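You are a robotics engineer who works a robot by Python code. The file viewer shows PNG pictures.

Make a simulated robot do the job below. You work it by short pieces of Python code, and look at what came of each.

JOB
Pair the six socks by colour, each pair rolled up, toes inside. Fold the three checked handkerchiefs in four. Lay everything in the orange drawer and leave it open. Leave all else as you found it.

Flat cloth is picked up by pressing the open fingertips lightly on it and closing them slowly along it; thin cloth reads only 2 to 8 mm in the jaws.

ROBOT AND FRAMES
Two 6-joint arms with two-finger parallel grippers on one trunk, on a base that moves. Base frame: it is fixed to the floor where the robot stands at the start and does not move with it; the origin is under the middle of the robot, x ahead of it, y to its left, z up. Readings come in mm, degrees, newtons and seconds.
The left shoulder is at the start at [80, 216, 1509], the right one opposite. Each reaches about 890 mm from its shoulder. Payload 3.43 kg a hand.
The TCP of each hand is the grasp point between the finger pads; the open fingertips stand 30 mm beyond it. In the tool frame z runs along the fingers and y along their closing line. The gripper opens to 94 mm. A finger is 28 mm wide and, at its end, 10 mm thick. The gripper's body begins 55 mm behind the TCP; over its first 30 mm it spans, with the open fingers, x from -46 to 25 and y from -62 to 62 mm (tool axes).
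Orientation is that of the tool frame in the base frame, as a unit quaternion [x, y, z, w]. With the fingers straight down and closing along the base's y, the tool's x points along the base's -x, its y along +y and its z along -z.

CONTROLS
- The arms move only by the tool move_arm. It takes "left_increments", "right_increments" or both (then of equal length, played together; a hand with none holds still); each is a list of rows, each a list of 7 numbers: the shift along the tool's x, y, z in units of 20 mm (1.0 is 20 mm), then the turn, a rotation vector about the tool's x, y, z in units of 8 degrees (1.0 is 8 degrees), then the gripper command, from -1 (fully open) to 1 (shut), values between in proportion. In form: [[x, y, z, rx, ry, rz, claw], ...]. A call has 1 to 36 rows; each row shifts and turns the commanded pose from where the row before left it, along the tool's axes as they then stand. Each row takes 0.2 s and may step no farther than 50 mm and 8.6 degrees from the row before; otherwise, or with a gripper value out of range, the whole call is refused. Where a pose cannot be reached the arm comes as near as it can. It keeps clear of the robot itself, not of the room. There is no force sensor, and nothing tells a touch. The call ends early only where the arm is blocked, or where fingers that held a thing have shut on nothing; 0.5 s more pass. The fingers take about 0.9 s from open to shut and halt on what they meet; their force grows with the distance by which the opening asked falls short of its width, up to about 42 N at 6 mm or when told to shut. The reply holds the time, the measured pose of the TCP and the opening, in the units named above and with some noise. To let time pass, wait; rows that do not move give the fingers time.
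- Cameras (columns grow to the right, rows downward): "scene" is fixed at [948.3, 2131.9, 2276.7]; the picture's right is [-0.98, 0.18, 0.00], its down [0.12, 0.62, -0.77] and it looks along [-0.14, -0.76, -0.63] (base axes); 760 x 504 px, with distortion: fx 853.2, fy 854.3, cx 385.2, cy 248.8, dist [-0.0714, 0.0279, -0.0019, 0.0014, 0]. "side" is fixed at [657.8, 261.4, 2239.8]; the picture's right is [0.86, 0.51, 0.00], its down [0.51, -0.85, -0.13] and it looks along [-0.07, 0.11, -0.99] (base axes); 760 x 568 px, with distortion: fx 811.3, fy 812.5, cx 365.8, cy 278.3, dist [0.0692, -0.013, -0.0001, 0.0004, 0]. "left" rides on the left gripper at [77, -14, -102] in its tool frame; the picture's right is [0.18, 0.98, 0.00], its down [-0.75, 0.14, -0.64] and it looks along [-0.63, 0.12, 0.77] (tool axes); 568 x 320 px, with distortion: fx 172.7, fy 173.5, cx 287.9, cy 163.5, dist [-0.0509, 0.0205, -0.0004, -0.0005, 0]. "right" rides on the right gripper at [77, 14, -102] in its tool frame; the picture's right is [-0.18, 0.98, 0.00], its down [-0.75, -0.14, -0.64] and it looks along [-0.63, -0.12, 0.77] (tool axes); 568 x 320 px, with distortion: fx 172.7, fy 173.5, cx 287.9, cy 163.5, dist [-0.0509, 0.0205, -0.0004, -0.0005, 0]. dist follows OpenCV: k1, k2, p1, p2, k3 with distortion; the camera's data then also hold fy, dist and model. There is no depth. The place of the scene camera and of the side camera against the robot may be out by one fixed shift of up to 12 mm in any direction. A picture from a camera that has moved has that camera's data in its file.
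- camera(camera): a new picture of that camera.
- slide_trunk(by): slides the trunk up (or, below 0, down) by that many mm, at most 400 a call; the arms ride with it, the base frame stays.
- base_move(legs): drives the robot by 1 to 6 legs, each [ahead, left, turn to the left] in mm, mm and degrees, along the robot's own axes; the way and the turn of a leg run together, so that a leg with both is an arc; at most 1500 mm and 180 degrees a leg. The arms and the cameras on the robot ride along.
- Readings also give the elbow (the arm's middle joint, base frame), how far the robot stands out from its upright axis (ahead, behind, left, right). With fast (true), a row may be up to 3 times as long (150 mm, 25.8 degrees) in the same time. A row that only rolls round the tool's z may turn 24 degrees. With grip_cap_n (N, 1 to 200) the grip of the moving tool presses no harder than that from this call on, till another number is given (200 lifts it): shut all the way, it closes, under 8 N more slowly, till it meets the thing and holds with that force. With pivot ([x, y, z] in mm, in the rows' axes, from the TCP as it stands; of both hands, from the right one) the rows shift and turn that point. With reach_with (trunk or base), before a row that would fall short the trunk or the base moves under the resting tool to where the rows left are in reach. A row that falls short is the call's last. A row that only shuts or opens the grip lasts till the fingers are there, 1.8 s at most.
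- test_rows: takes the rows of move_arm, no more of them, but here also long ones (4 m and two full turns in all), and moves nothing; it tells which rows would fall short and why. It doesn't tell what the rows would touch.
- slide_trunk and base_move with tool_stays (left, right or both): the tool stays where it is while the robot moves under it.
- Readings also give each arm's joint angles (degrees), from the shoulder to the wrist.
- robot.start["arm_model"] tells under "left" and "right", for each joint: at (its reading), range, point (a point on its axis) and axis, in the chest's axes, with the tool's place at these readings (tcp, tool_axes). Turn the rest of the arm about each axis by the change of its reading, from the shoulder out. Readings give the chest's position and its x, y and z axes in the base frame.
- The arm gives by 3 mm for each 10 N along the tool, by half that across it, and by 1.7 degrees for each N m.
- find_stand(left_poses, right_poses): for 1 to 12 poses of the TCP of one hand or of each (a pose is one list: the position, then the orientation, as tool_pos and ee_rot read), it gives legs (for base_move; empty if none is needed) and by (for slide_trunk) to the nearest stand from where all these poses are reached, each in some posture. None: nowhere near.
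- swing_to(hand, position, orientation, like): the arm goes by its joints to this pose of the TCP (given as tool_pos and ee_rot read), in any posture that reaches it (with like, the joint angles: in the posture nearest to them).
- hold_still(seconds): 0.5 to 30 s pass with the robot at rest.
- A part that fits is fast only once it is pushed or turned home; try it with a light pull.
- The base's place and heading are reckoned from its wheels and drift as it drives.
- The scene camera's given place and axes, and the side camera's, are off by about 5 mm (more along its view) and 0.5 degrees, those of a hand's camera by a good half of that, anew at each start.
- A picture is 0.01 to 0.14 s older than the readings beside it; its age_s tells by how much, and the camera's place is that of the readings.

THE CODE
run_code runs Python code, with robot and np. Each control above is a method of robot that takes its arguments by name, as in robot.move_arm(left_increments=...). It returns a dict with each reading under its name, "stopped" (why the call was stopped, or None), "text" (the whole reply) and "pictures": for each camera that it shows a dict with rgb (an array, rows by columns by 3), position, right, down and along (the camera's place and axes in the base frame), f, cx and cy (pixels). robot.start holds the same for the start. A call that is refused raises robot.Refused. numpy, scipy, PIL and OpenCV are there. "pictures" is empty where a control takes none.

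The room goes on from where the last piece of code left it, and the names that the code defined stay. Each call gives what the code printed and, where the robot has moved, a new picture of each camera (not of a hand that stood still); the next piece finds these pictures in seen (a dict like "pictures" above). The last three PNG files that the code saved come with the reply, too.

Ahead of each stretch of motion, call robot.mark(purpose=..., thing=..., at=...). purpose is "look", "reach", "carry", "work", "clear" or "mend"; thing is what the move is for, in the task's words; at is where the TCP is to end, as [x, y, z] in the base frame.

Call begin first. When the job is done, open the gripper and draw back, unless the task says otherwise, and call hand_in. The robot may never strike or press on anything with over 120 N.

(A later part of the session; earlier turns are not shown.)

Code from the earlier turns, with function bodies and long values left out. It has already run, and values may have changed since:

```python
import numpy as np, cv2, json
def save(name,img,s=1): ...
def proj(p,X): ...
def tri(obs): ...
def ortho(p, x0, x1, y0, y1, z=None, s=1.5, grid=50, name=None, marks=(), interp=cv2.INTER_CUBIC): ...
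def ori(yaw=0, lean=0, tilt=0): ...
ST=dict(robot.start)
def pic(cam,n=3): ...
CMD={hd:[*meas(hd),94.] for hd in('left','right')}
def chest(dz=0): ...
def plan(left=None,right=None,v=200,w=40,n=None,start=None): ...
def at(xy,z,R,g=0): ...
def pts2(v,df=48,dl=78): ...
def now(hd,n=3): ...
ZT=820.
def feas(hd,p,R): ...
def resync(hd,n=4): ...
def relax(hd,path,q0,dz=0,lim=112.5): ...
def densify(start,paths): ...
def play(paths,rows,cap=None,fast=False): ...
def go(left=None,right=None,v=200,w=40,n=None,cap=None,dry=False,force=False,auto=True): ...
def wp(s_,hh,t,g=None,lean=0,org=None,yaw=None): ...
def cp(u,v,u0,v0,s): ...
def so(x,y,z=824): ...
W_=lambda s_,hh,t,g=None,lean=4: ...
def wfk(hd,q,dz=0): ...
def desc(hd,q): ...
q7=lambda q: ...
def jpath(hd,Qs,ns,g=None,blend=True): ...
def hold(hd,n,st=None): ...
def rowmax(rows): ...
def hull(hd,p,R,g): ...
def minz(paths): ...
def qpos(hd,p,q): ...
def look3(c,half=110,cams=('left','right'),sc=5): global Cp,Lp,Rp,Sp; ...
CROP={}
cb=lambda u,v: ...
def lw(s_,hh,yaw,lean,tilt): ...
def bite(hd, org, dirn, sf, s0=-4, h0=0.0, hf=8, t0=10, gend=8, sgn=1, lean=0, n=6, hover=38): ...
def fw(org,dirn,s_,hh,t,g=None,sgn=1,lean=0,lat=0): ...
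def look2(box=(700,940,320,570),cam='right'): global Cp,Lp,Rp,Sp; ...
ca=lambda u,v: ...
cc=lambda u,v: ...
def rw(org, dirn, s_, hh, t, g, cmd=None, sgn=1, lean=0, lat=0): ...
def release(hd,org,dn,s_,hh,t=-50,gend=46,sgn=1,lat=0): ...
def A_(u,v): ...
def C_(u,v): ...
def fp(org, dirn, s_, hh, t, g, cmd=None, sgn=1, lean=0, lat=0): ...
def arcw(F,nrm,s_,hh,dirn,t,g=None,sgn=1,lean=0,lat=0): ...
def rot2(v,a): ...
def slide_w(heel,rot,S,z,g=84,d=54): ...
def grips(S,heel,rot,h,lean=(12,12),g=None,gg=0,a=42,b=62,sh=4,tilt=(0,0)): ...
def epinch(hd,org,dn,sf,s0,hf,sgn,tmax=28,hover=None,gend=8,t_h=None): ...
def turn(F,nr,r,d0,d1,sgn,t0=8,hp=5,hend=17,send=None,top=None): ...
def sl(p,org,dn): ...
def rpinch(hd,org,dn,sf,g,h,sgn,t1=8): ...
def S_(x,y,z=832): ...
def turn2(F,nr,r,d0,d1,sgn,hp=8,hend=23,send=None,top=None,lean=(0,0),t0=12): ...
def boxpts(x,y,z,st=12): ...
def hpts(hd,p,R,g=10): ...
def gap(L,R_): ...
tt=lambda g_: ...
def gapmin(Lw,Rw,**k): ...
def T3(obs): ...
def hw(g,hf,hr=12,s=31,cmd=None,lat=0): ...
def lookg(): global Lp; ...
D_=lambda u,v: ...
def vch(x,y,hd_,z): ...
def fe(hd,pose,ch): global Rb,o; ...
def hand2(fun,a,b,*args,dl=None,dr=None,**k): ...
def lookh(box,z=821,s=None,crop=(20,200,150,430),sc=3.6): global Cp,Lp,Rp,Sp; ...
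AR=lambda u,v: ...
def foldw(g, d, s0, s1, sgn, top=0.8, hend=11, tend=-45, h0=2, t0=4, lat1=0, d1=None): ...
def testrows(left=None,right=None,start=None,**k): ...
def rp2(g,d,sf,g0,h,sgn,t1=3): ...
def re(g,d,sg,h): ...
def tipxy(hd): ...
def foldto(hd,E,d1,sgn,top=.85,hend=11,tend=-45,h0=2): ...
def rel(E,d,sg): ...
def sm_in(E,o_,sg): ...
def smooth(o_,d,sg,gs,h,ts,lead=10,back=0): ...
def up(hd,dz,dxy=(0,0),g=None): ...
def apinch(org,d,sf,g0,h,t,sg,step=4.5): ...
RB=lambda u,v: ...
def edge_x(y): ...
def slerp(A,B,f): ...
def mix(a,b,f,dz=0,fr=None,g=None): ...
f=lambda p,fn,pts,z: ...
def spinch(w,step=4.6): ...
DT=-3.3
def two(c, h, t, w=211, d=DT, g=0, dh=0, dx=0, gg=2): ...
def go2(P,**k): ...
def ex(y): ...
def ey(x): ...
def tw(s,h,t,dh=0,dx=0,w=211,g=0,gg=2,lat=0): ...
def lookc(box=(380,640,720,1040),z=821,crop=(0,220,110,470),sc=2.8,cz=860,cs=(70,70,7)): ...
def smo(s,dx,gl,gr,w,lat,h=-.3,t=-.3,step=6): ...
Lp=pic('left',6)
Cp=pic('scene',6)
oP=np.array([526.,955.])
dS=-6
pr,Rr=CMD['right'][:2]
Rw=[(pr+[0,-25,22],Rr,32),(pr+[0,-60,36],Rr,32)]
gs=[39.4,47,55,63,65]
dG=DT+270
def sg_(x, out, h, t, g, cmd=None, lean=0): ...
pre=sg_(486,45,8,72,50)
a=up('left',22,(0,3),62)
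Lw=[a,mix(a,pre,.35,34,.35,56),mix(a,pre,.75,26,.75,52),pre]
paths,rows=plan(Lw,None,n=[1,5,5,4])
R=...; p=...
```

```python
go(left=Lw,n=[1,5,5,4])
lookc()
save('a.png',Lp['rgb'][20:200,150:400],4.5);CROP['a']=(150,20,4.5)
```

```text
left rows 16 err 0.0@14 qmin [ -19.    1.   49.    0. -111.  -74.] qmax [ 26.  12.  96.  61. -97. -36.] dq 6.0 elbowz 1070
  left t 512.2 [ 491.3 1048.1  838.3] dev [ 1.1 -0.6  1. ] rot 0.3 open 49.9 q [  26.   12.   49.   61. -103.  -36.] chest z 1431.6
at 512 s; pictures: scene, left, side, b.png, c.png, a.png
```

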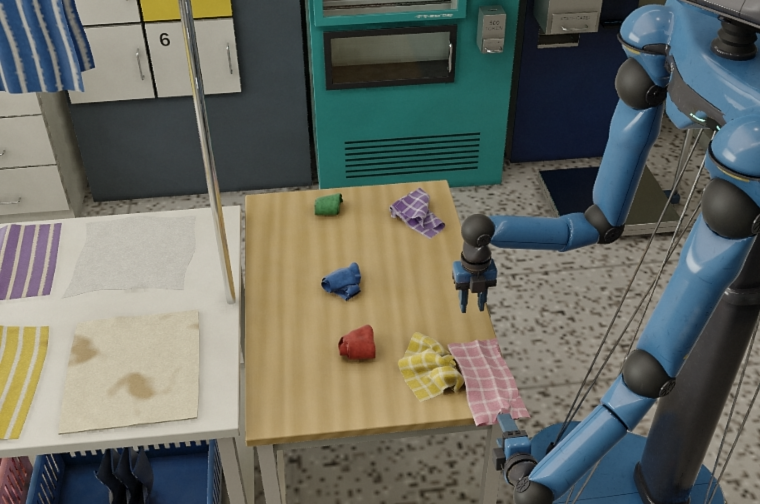

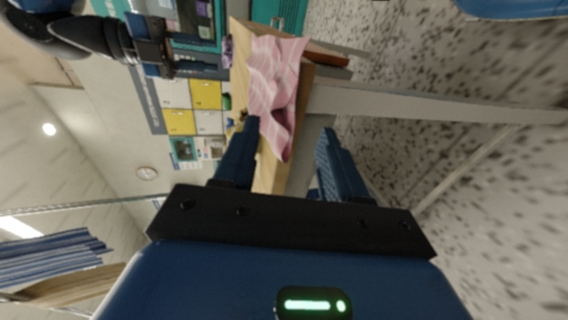

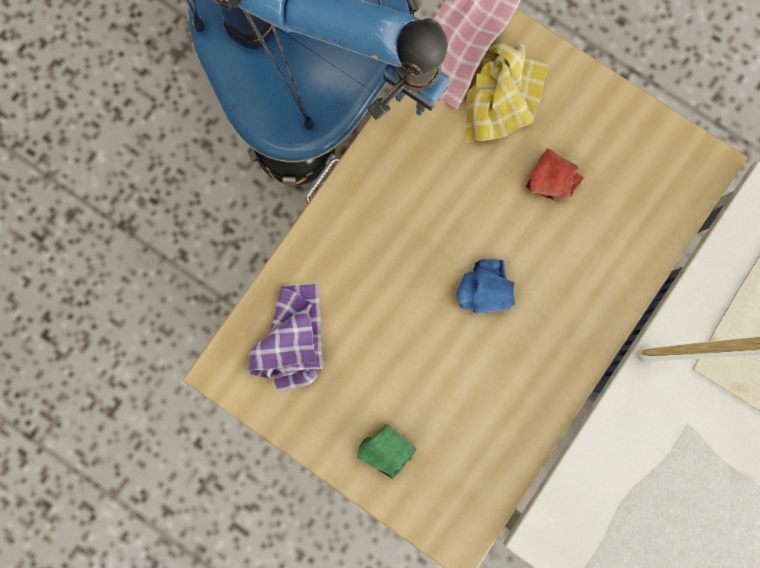

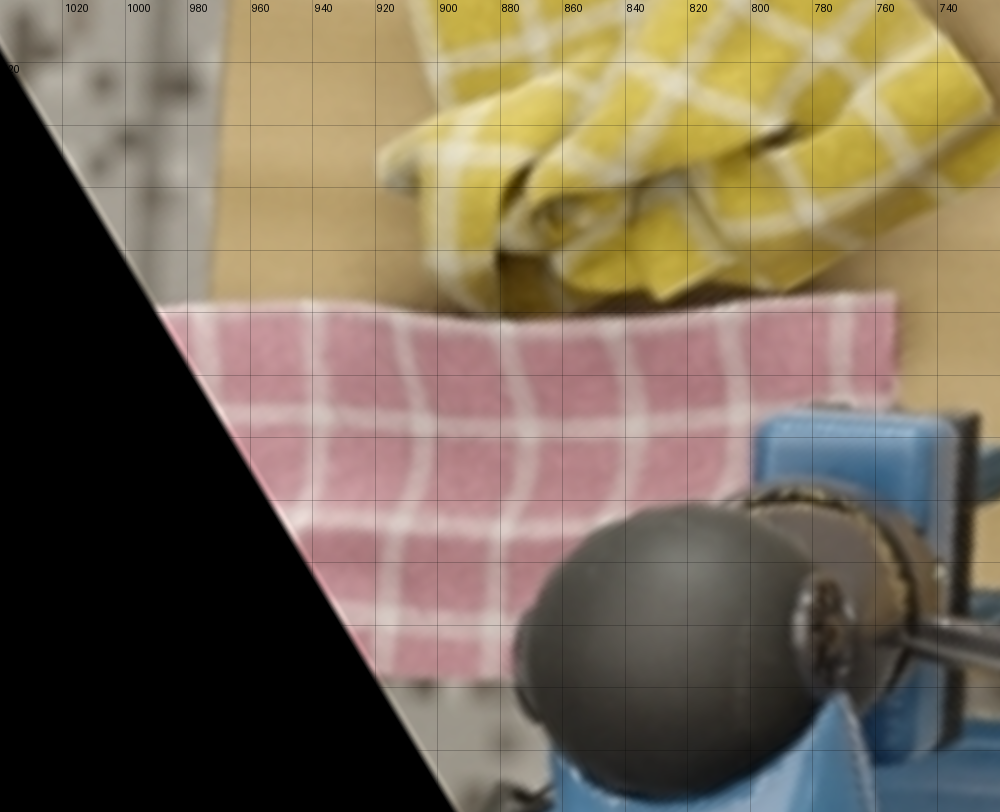

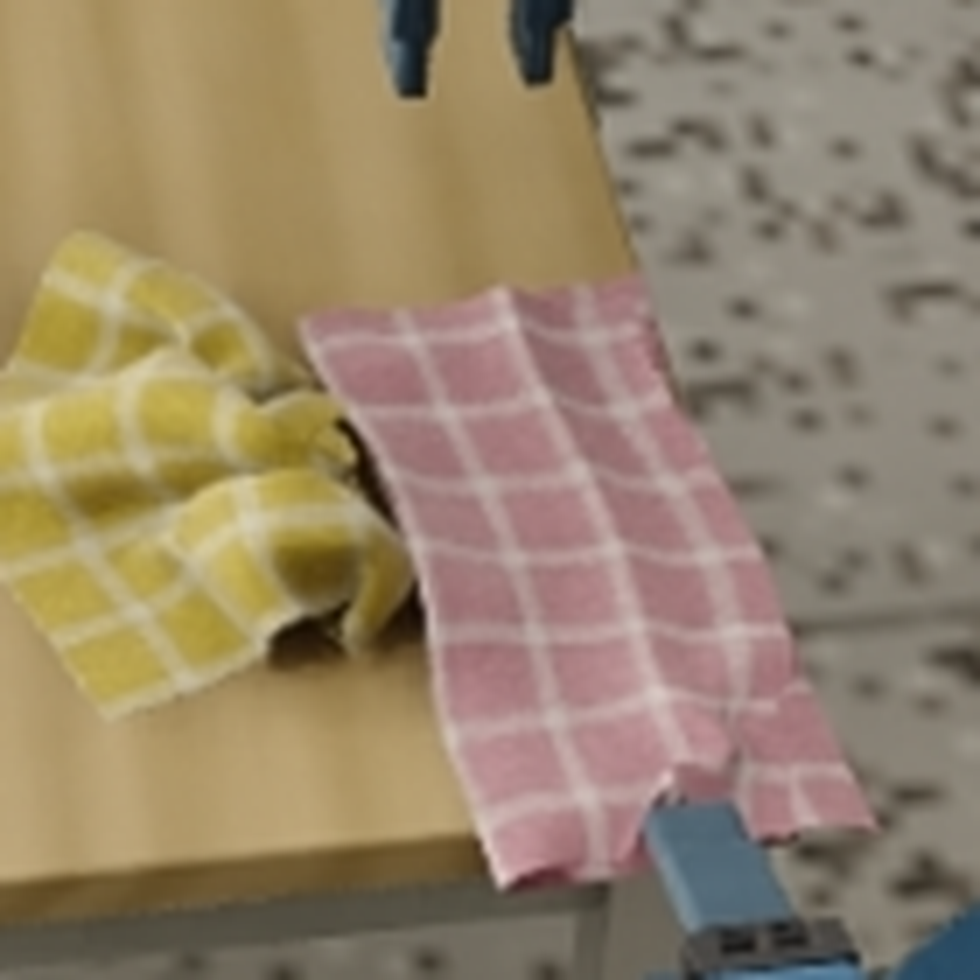

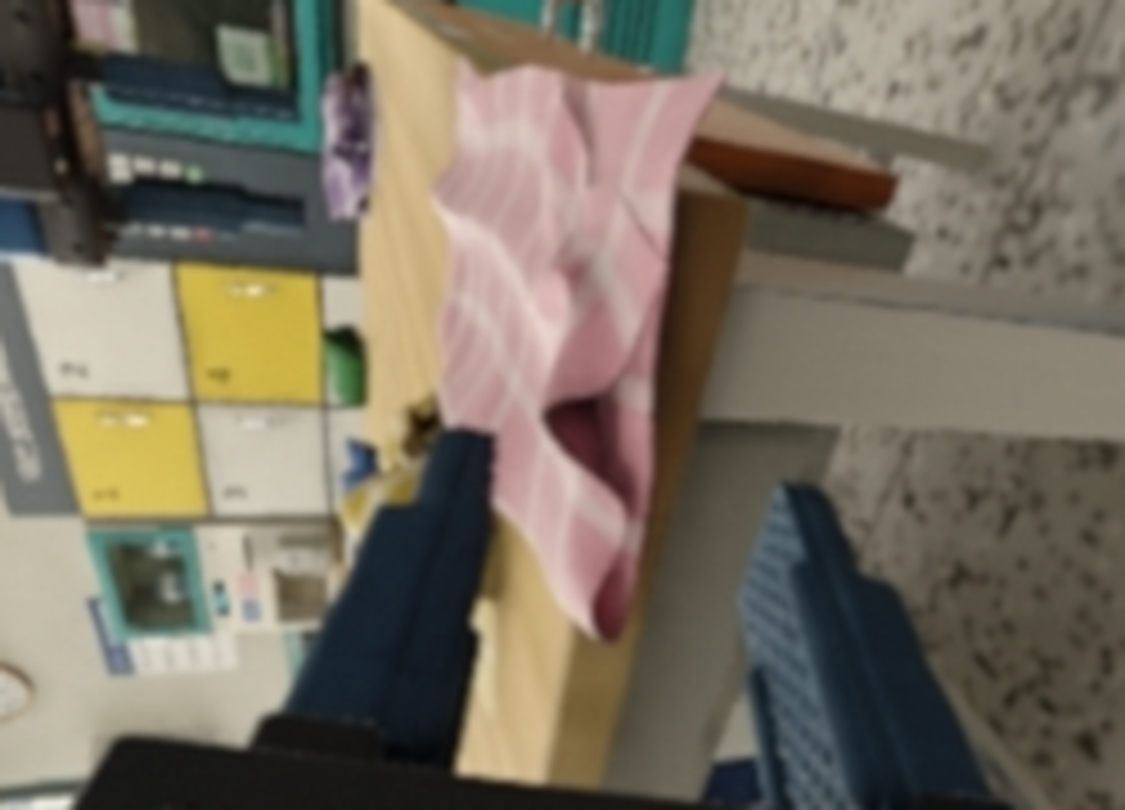

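```python
Cp=pic('scene',8);Lp=pic('left',6)
u,v=proj(Cp,np.array([480,955,822.])).astype(int);save('c.png',Cp['rgb'][v-28:v+24,u-35:u+32],15);CROP['c']=(u-35,v-28,15)
save('a.png',Lp['rgb'][25:175,235:325],7);CROP['a']=(235,25,7)
ortho(Cp,400,560,880,1020,z=822,s=6.5,grid=10,name='b.png');
```

```text
at 512 s; pictures: c.png, a.png, b.png
```

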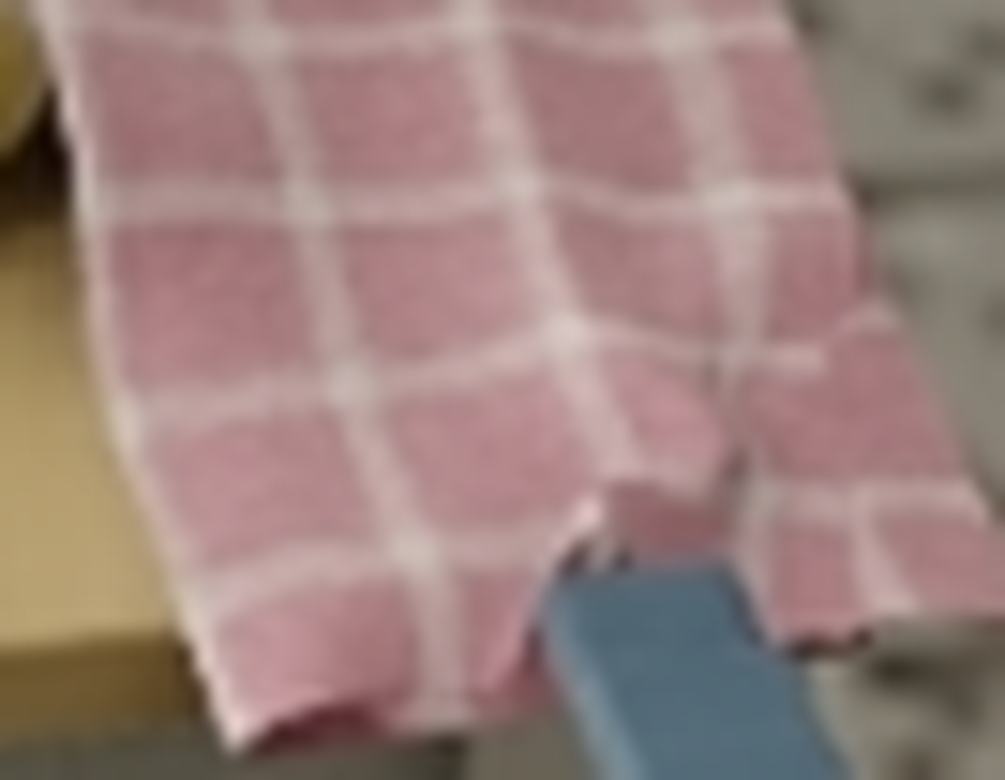

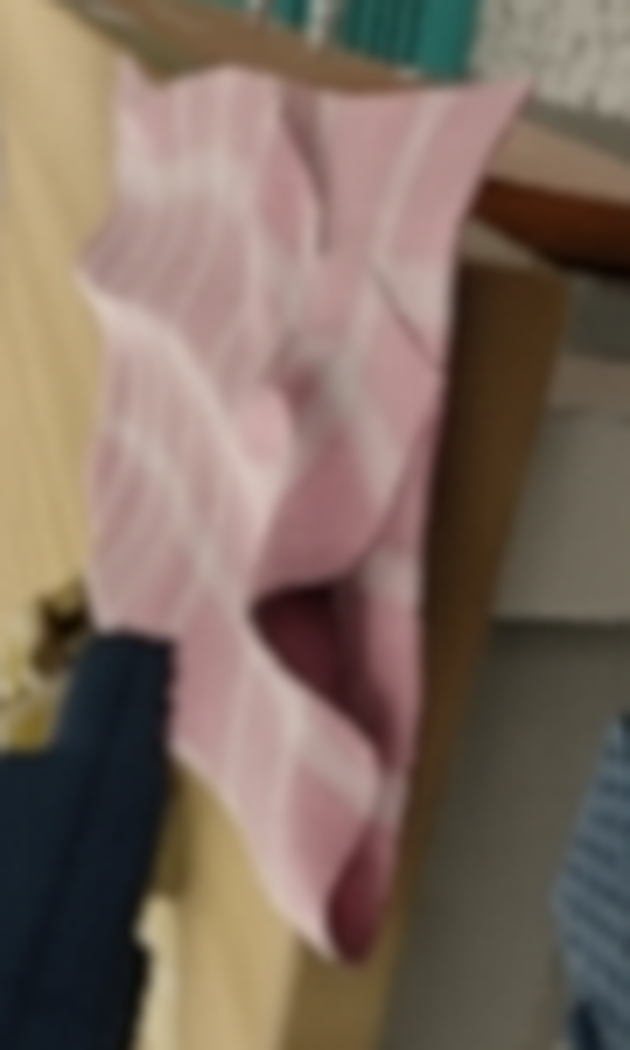

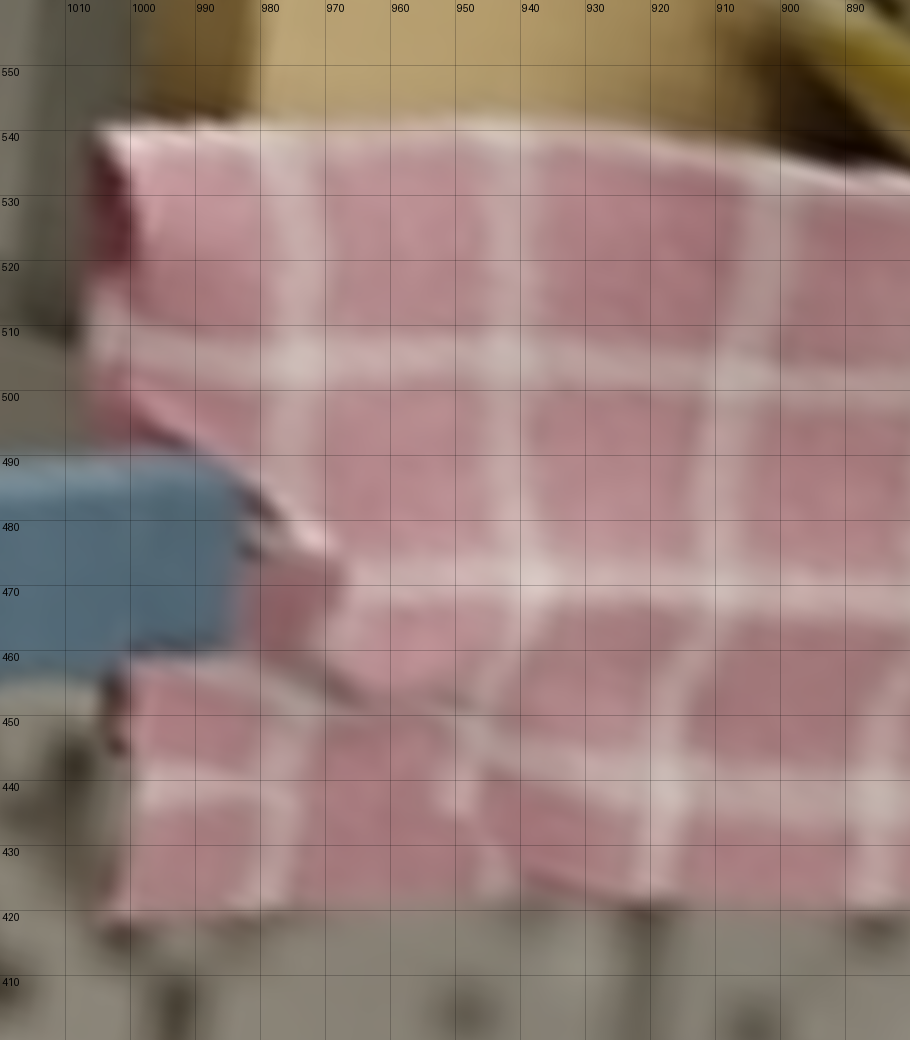

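```python
W=[sg_(504,22,3,72,50),sg_(506,4.5,1.5,72,50),sg_(506,4.5,1.5,72,50,8)]
robot.mark(purpose='reach',thing='pink checked handkerchief',at=sg_(480,4.5,1.5,72,8)[0].round().tolist())
go(left=W,n=[2,2,1])
go(left=[sg_(476,4.5,1.5,72,8)],n=[4])
def lookL(box=(380,640,720,1040),crop=(20,200,170,400),sc=5):
    lookc(box);a,b,c,d=crop;save('a.png',Lp['rgb'][a:b,c:d],sc);CROP['a']=(c,a,sc)
lookL()
```

```text
left rows 5 err 0.3@0 qmin [  19.   14.   44.   62. -101.  -37.] qmax [ 24.  15.  47.  65. -96. -36.] dq 3.0 elbowz 1088
  left t 514.2 [ 508.4 1006.2  832.4] dev [ 0.5 -0.9  1.6] rot 0.1 open 7.0 q [ 19.  14.  46.  65. -97. -35.] chest z 1431.6
left rows 4 err 0.3@1 qmin [ 19.   8.  46.  64. -99. -35.] qmax [ 21.  13.  53.  64. -97. -34.] dq 3.0 elbowz 1078
  left t 515.5 [ 478.3 1008.   832.4] dev [ 0.4 -0.8  1.6] rot 0.1 open 7.0 q [ 20.   8.  54.  64. -99. -33.] chest z 1431.6
at 516 s; pictures: scene, left, side, b.png, c.png, a.png
```

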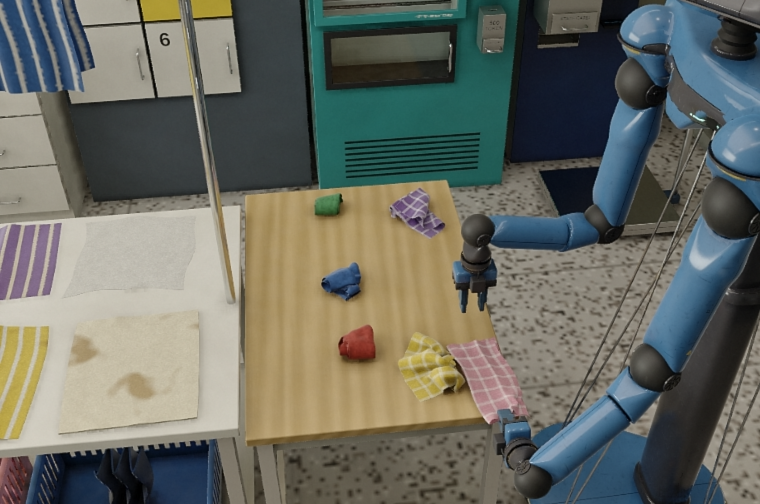

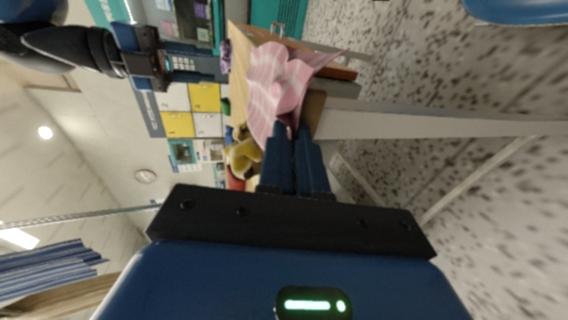

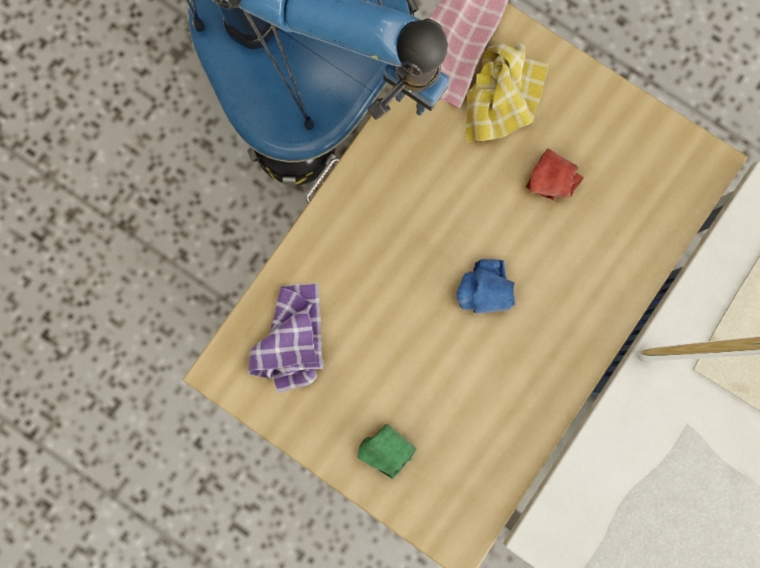

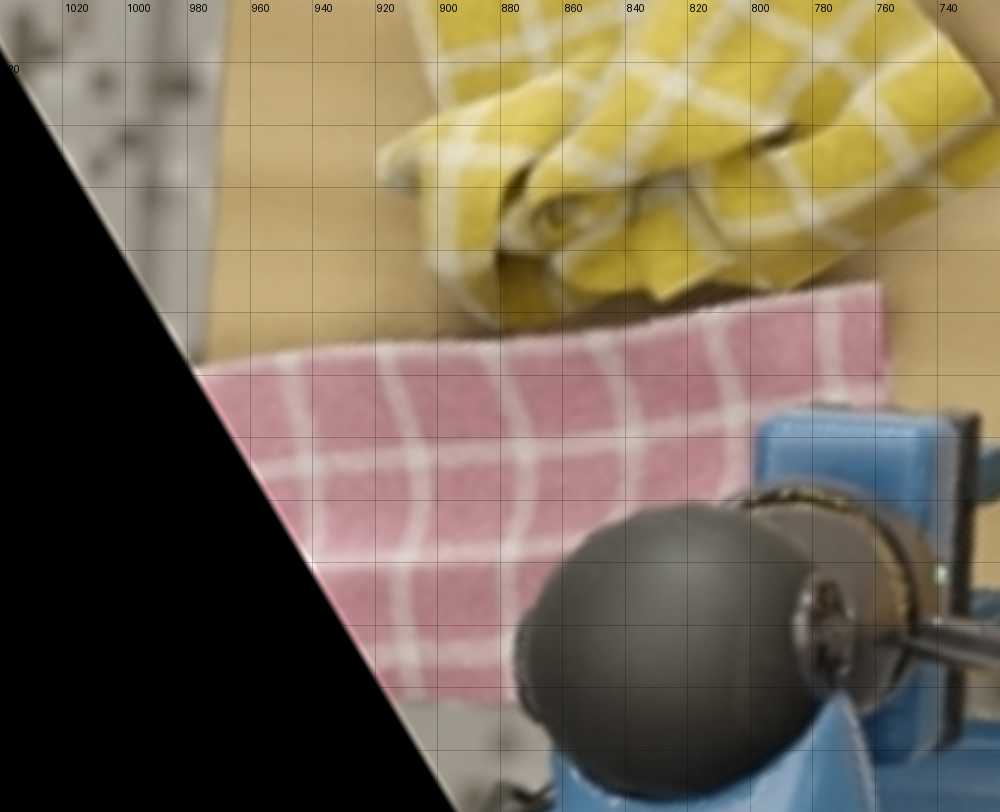

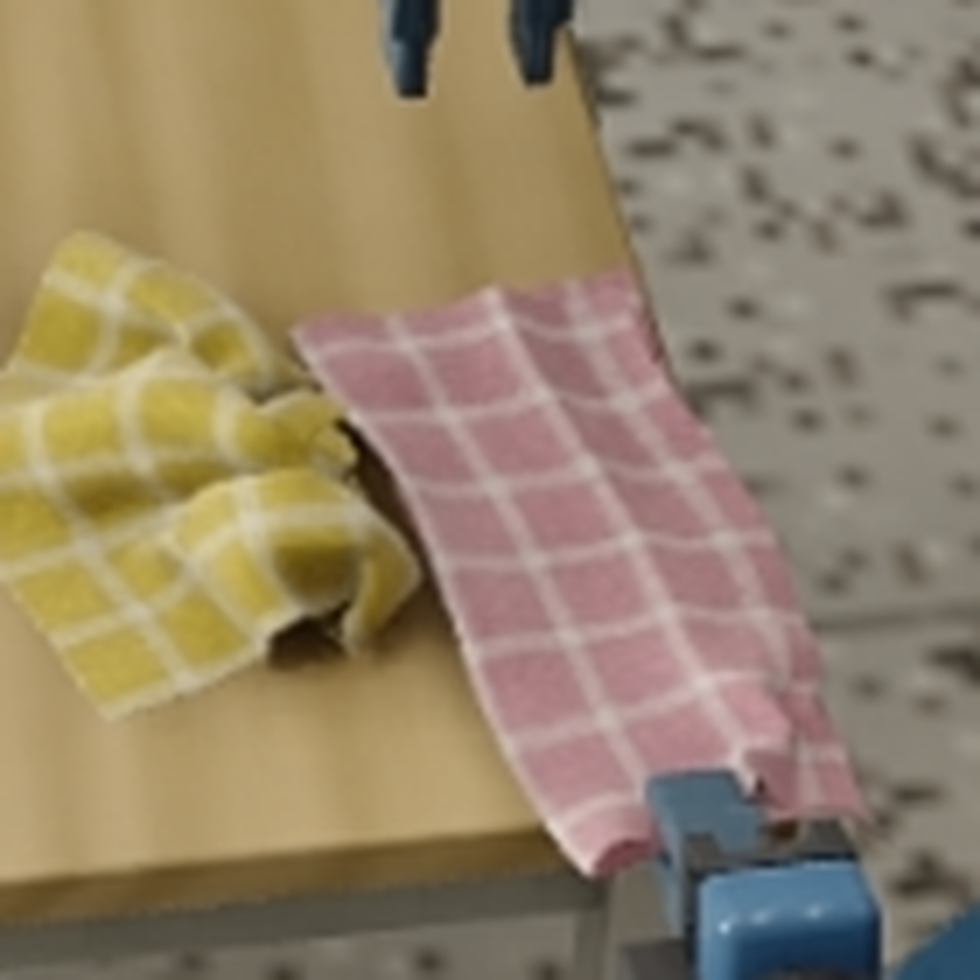

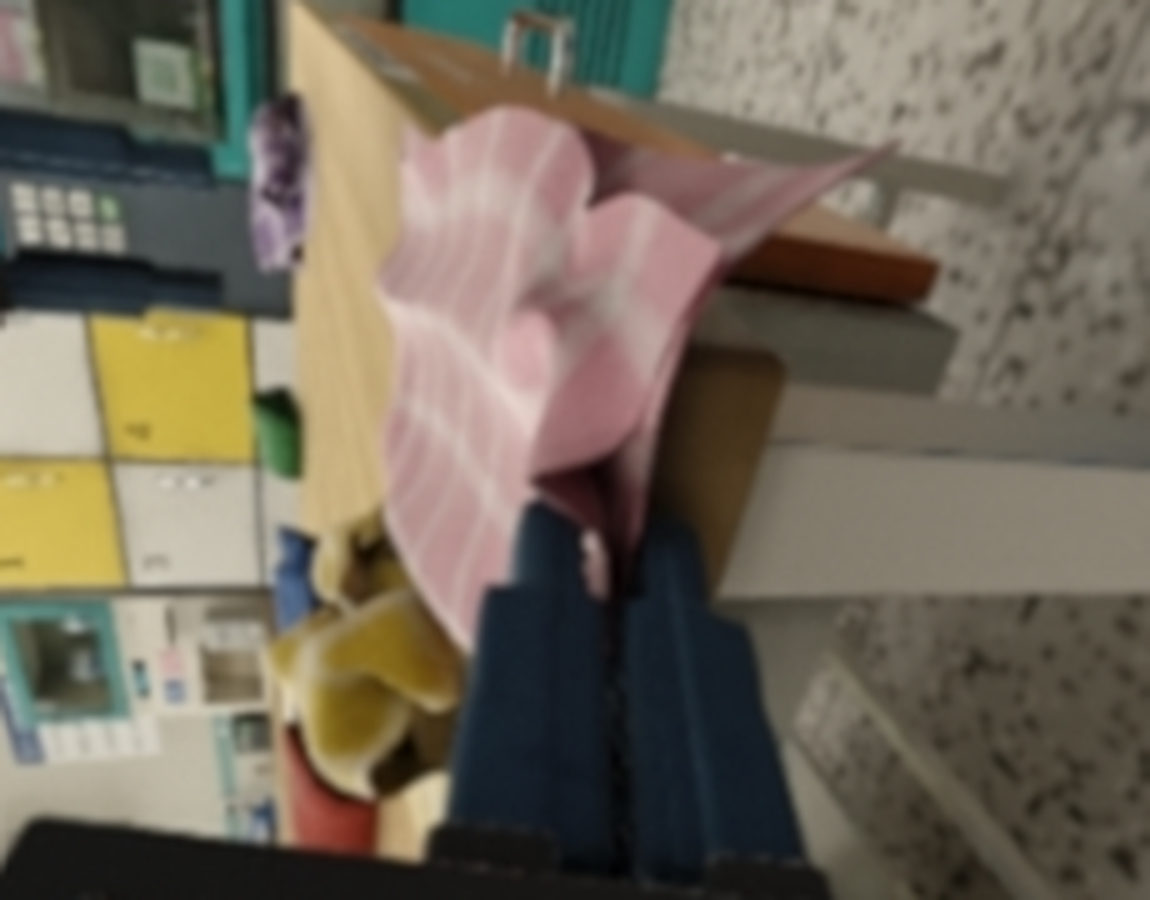

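```python
def sg2(x,out,h,t,g,d,cmd=None):
    w=fw((x,ey(x)),d,-out,h,t,g,-1);return (w[0],w[1],g if cmd is None else cmd)
W=[sg2(475,5,3,72,7,dG,44),sg2(458,5.5,3,72,44,274),sg2(458,5.5,2,72,44,274,0)]
robot.mark(purpose='reach',thing='pink checked handkerchief',at=W[-1][0].round().tolist())
go(left=W[:2],n=[1,2])
lookL()
```

```text
left rows 3 err 0.0@1 qmin [ 21.  -0.  54.  64. -99. -34.] qmax [ 24.   8.  64.  66. -96. -30.] dq 5.0 elbowz 1069
  left t 516.9 [ 456.5 1009.9  833.8] dev [ 0.9 -0.9  1.5] rot 0.4 open 44.1 q [ 23.  -0.  64.  66. -96. -30.] chest z 1431.6
at 517 s; pictures: scene, left, side, b.png, c.png, a.png
```

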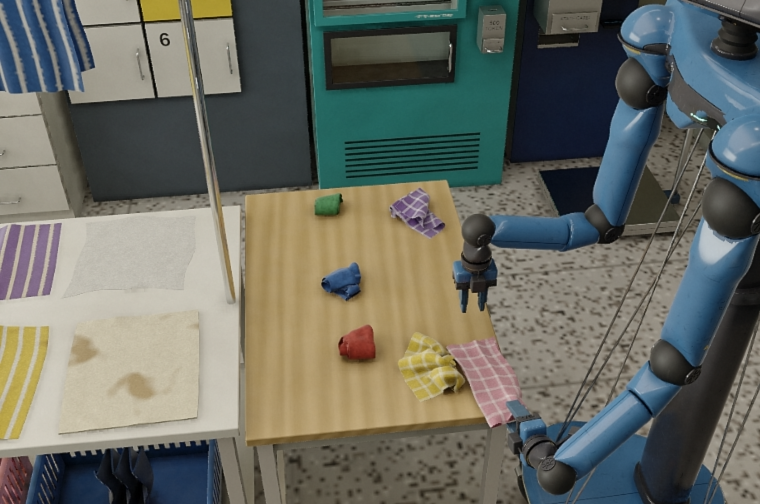

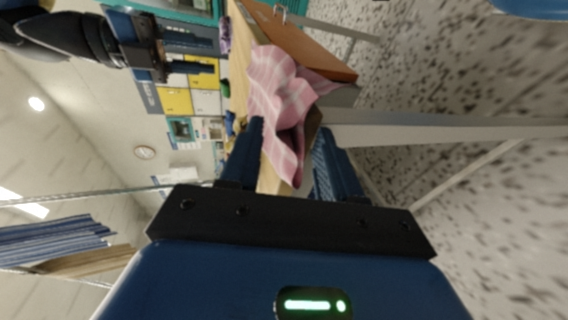

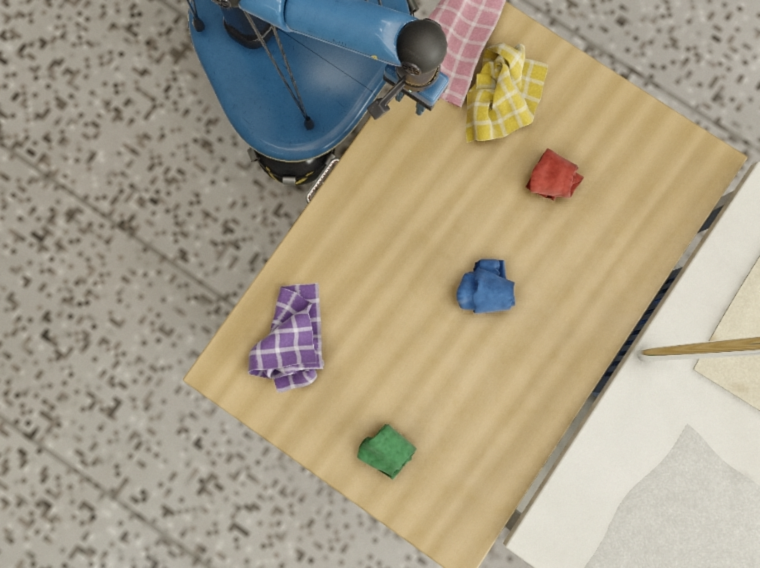

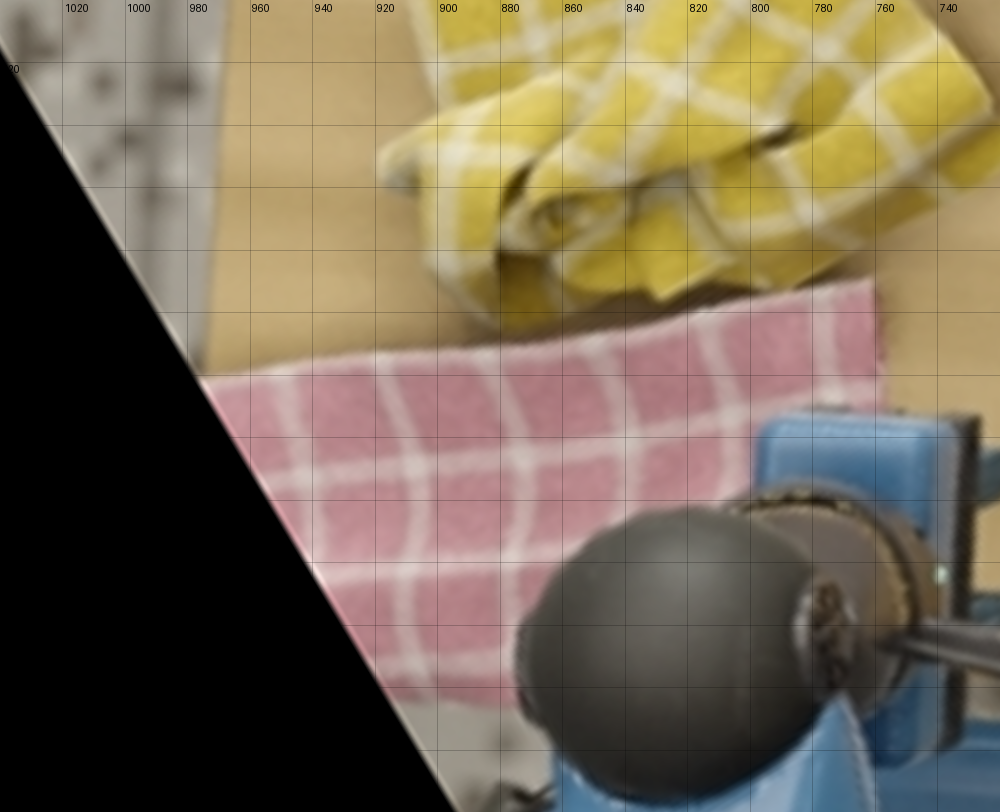

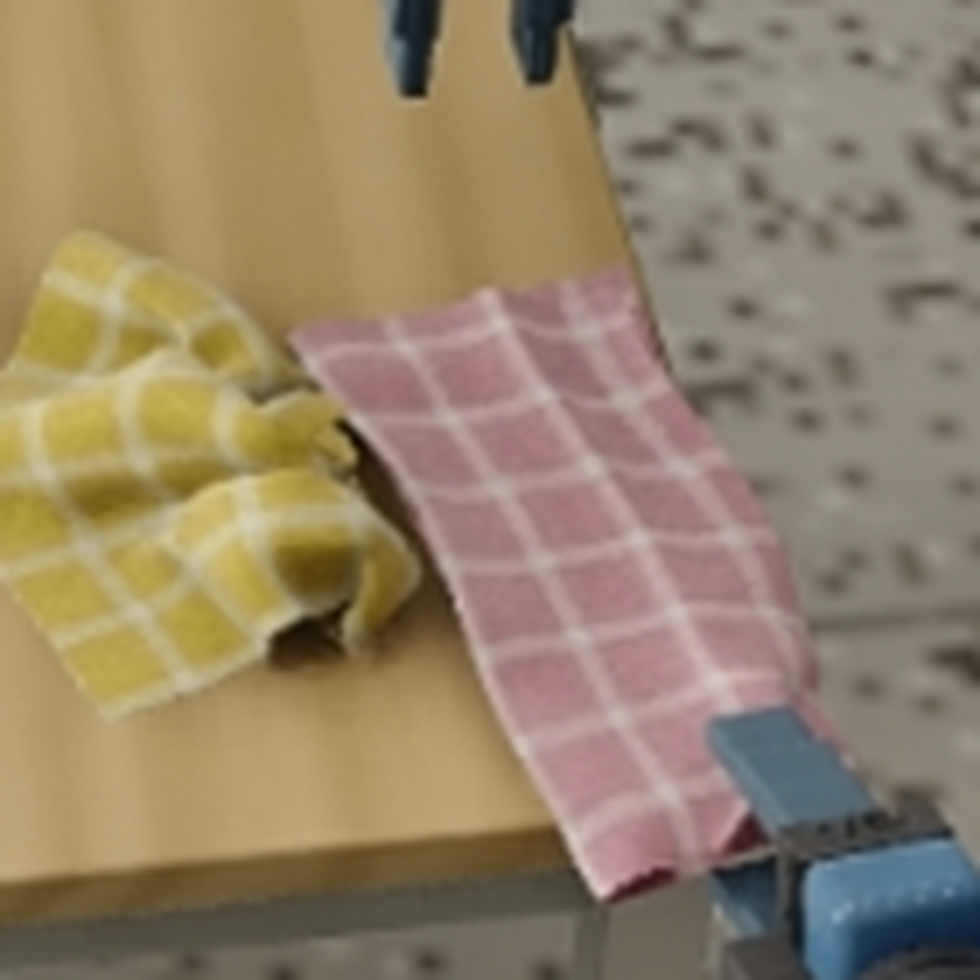

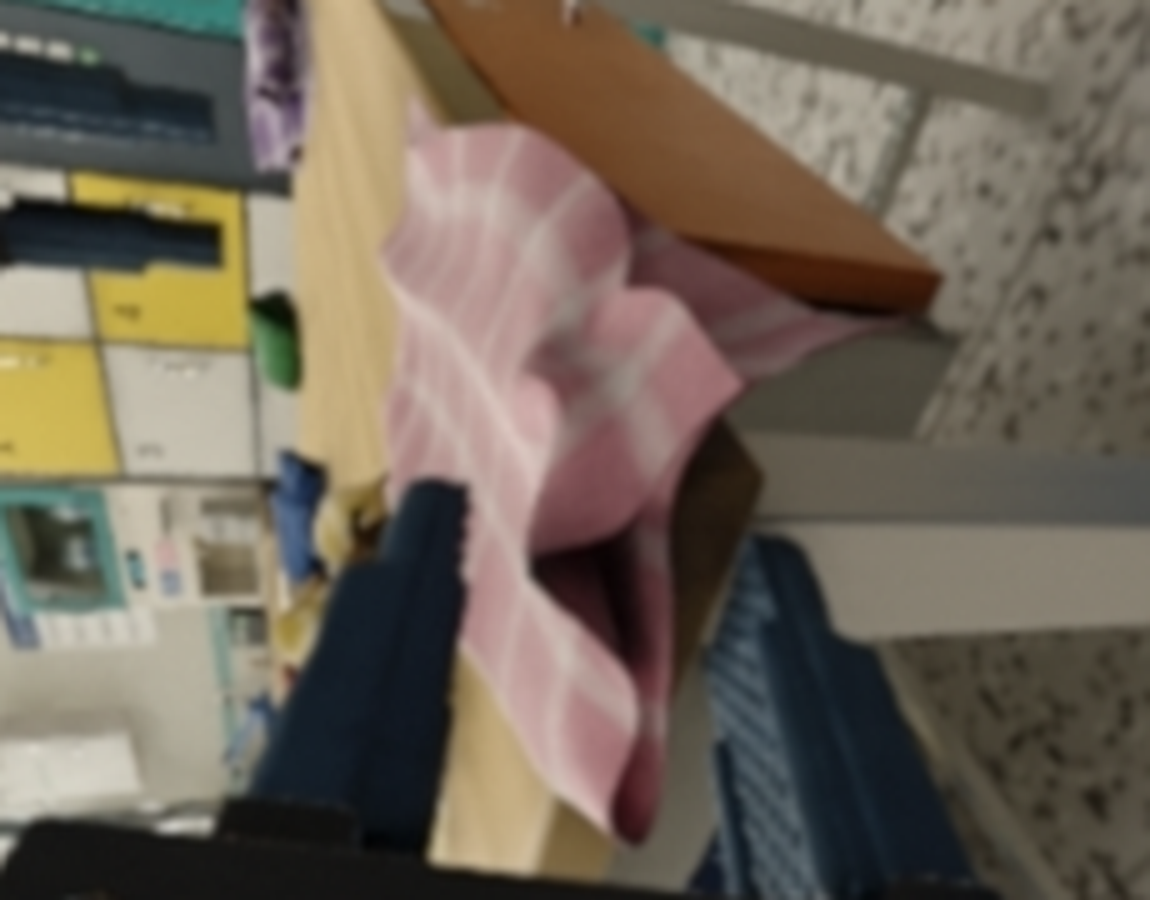

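```python
go(left=[sg2(458,5.5,2,72,44,274,0)],n=[1])
print(ST['left_opening'])
def sl_(y,h,t,dx=42,d=dG,g=0,gg=2):  # left hand, tip centre over the near lane
    w=fw((ex(y)+dx,y),d,0,h,t,gg,-1);return (w[0],w[1],g)
W=[sl_(972,30,70,32,271),sl_(940,90,68,44,268)]
robot.mark(purpose='work',thing='pink checked handkerchief',at=W[-1][0].round().tolist())
go(left=W,n=[2,3])
lookL()
```

```text
left rows 1 err 0.0@0 qmin [ 24.   0.  63.  66. -96. -30.] qmax [ 24.   0.  63.  66. -96. -30.] dq 0 elbowz 1070
  left t 518.1 [ 456.2 1009.9  833. ] dev [ 0.6 -0.9  1.7] rot 0.4 open 2.2 q [ 24.   0.  64.  66. -96. -30.] chest z 1431.6
2.2
left rows 5 err 0.3@0 qmin [ 13.  -2.  66.  66. -99. -28.] qmax [ 22.   0.  86.  67. -97. -10.] dq 6.0 elbowz 1068
  left t 519.6 [481.8 966.9 922.7] dev [ 0.5 -0.9  1.5] rot 0.1 open 2.1 q [ 13.  -2.  86.  67. -99. -10.] chest z 1431.6
at 520 s; pictures: scene, left, side, b.png, c.png, a.png
```

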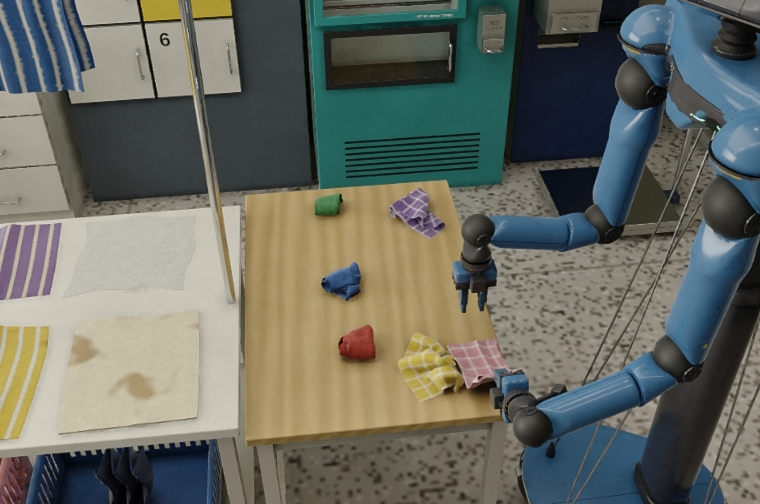

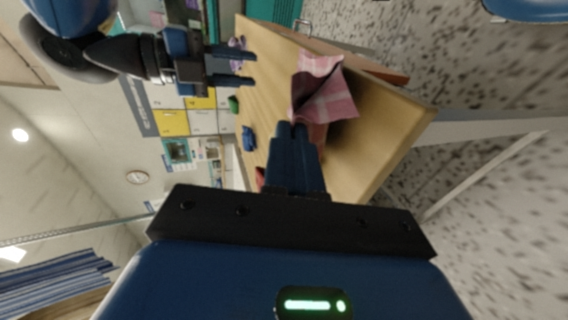

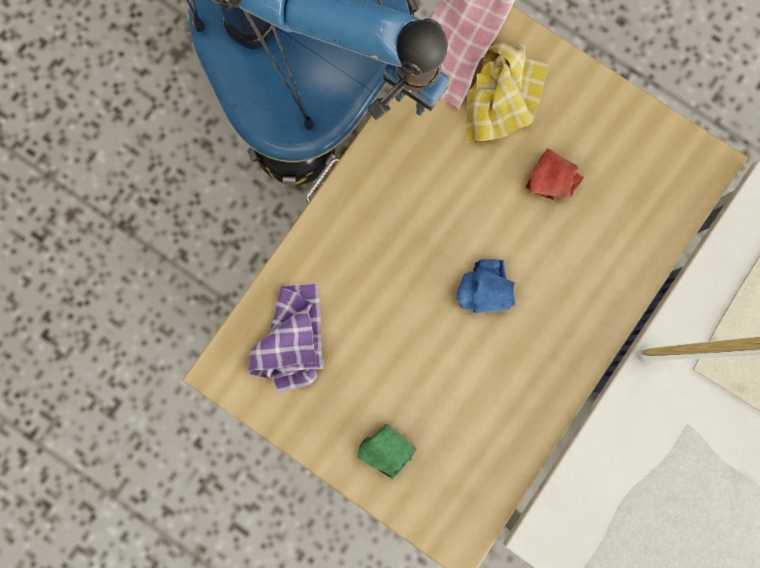

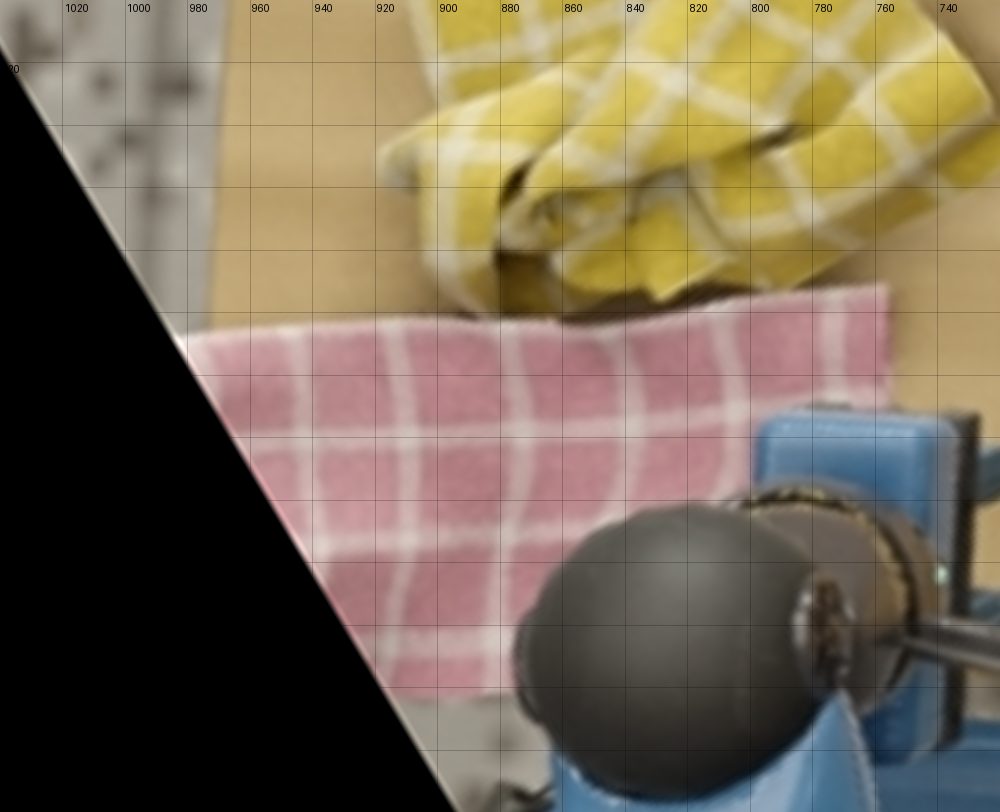

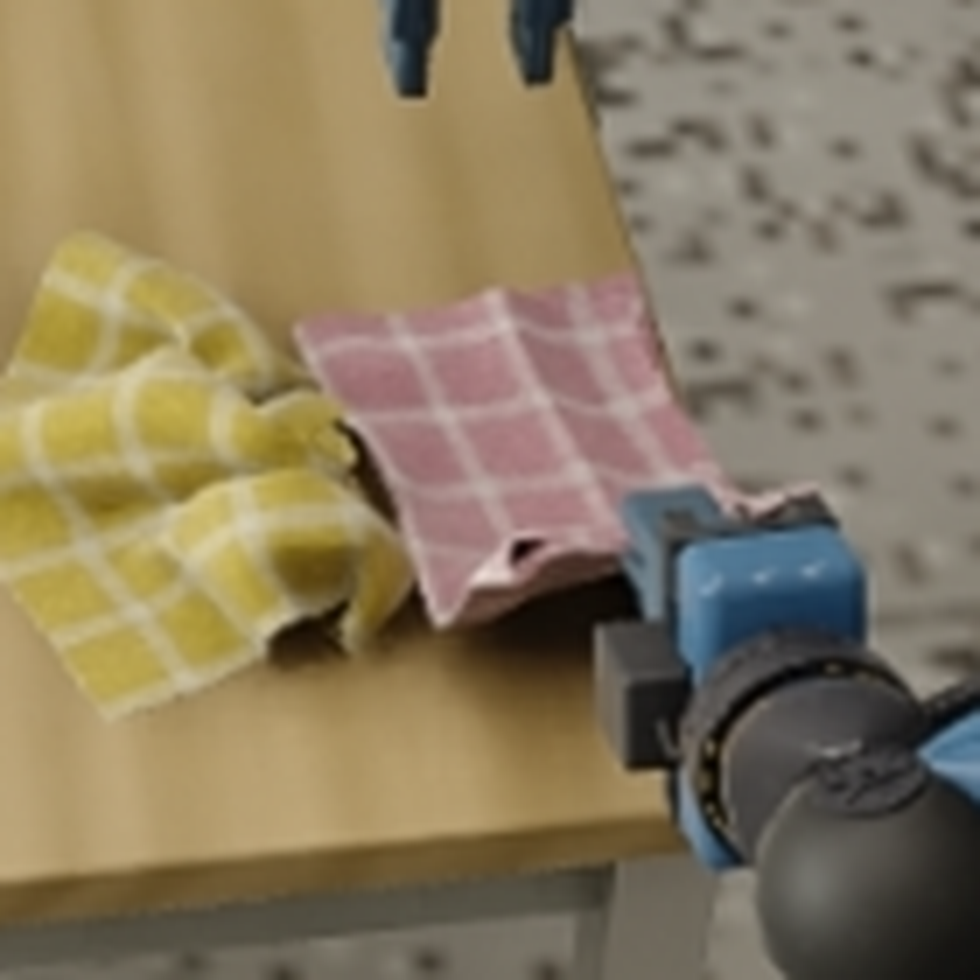

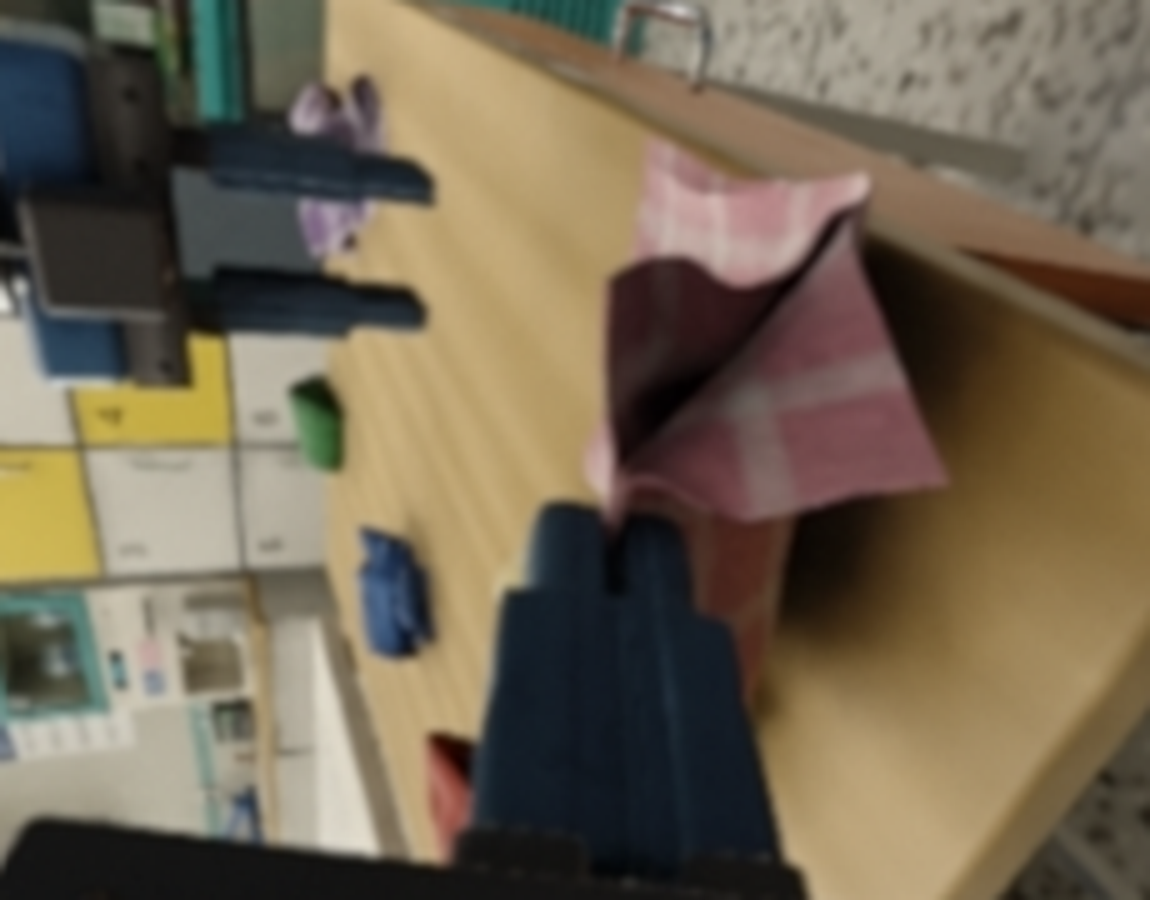

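```python
Lw=[sl_(865,170,66,46),sl_(785,232,64,46),sl_(705,244,62,45)]
pr,Rr=CMD['right'][:2];park=(np.array([455,400,960.]),ori(70,0,-10),32)
Rw=[mix(CMD['right'],park,.45,10),mix(CMD['right'],park,.82,5),park]
nn=[3,3,3]
gp=gapmin(Lw,Rw,n=nn);print(gp);assert gp.min()>40
nxt=[sl_(690,222,60,45),sl_(640,165,55,44),sl_(572,105,48,43),sl_(600,100,45,43),sl_(680,45,45,43),sl_(684,10,45,43)]
print([fe('left',w,chest())[:2] for w in nxt],[round(gap(w,park)) for w in nxt])
robot.mark(purpose='work',thing='pink checked handkerchief',at=Lw[-1][0].round().tolist())
go(left=Lw,right=Rw,n=nn)
lookc((380,640,560,880),cz=930,cs=(70,85,6))
save('a.png',Lp['rgb'][0:200,200:480],4);CROP['a']=(200,0,4)
```

```text
[196. 209. 226. 242. 254. 264. 266. 257. 244. 237.]
[([-29, 6, 106, 51, -78, 34], np.float64(0.1)), ([-37, 10, 94, 44, -70, 34], np.float64(0.0)), ([-45, 19, 75, 37, -61, 36], np.float64(0.0)), ([-44, 16, 79, 34, -65, 37], np.float64(0.0)), ([-35, 8, 80, 40, -65, 25], np.float64(0.0)), ([-35, 9, 72, 42, -60, 20], np.float64(0.0))] [222, 173, 126, 151, 236, 247]
left rows 10 err 0.2@0 qmin [-27.  -4.  88.  53. -99.  -8.] qmax [ 12.   5. 112.  67. -81.  35.] dq 6.0 elbowz 1068
right rows 10 err 0.3@0 qmin [  -7.   -3.  106.   -0. -107. -110.] qmax [  39.    6.  113.    4. -103.  -81.] dq 8.0 elbowz 1068
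  left t 522.4 [ 469.7  730.7 1079. ] dev [ 0.2 -0.7  0.9] rot 0.3 open 2.1 q [-27.   5. 110.  53. -81.  35.] chest z 1431.6
  right t 522.4 [454.3 398.4 960.7] dev [-0.7 -1.6  0.7] rot 0.4 open 32.4 q [  39.    6.  106.    4. -104. -111.] chest z 1431.6
at 524 s; pictures: scene, right, left, side, b.png, c.png, a.png
```

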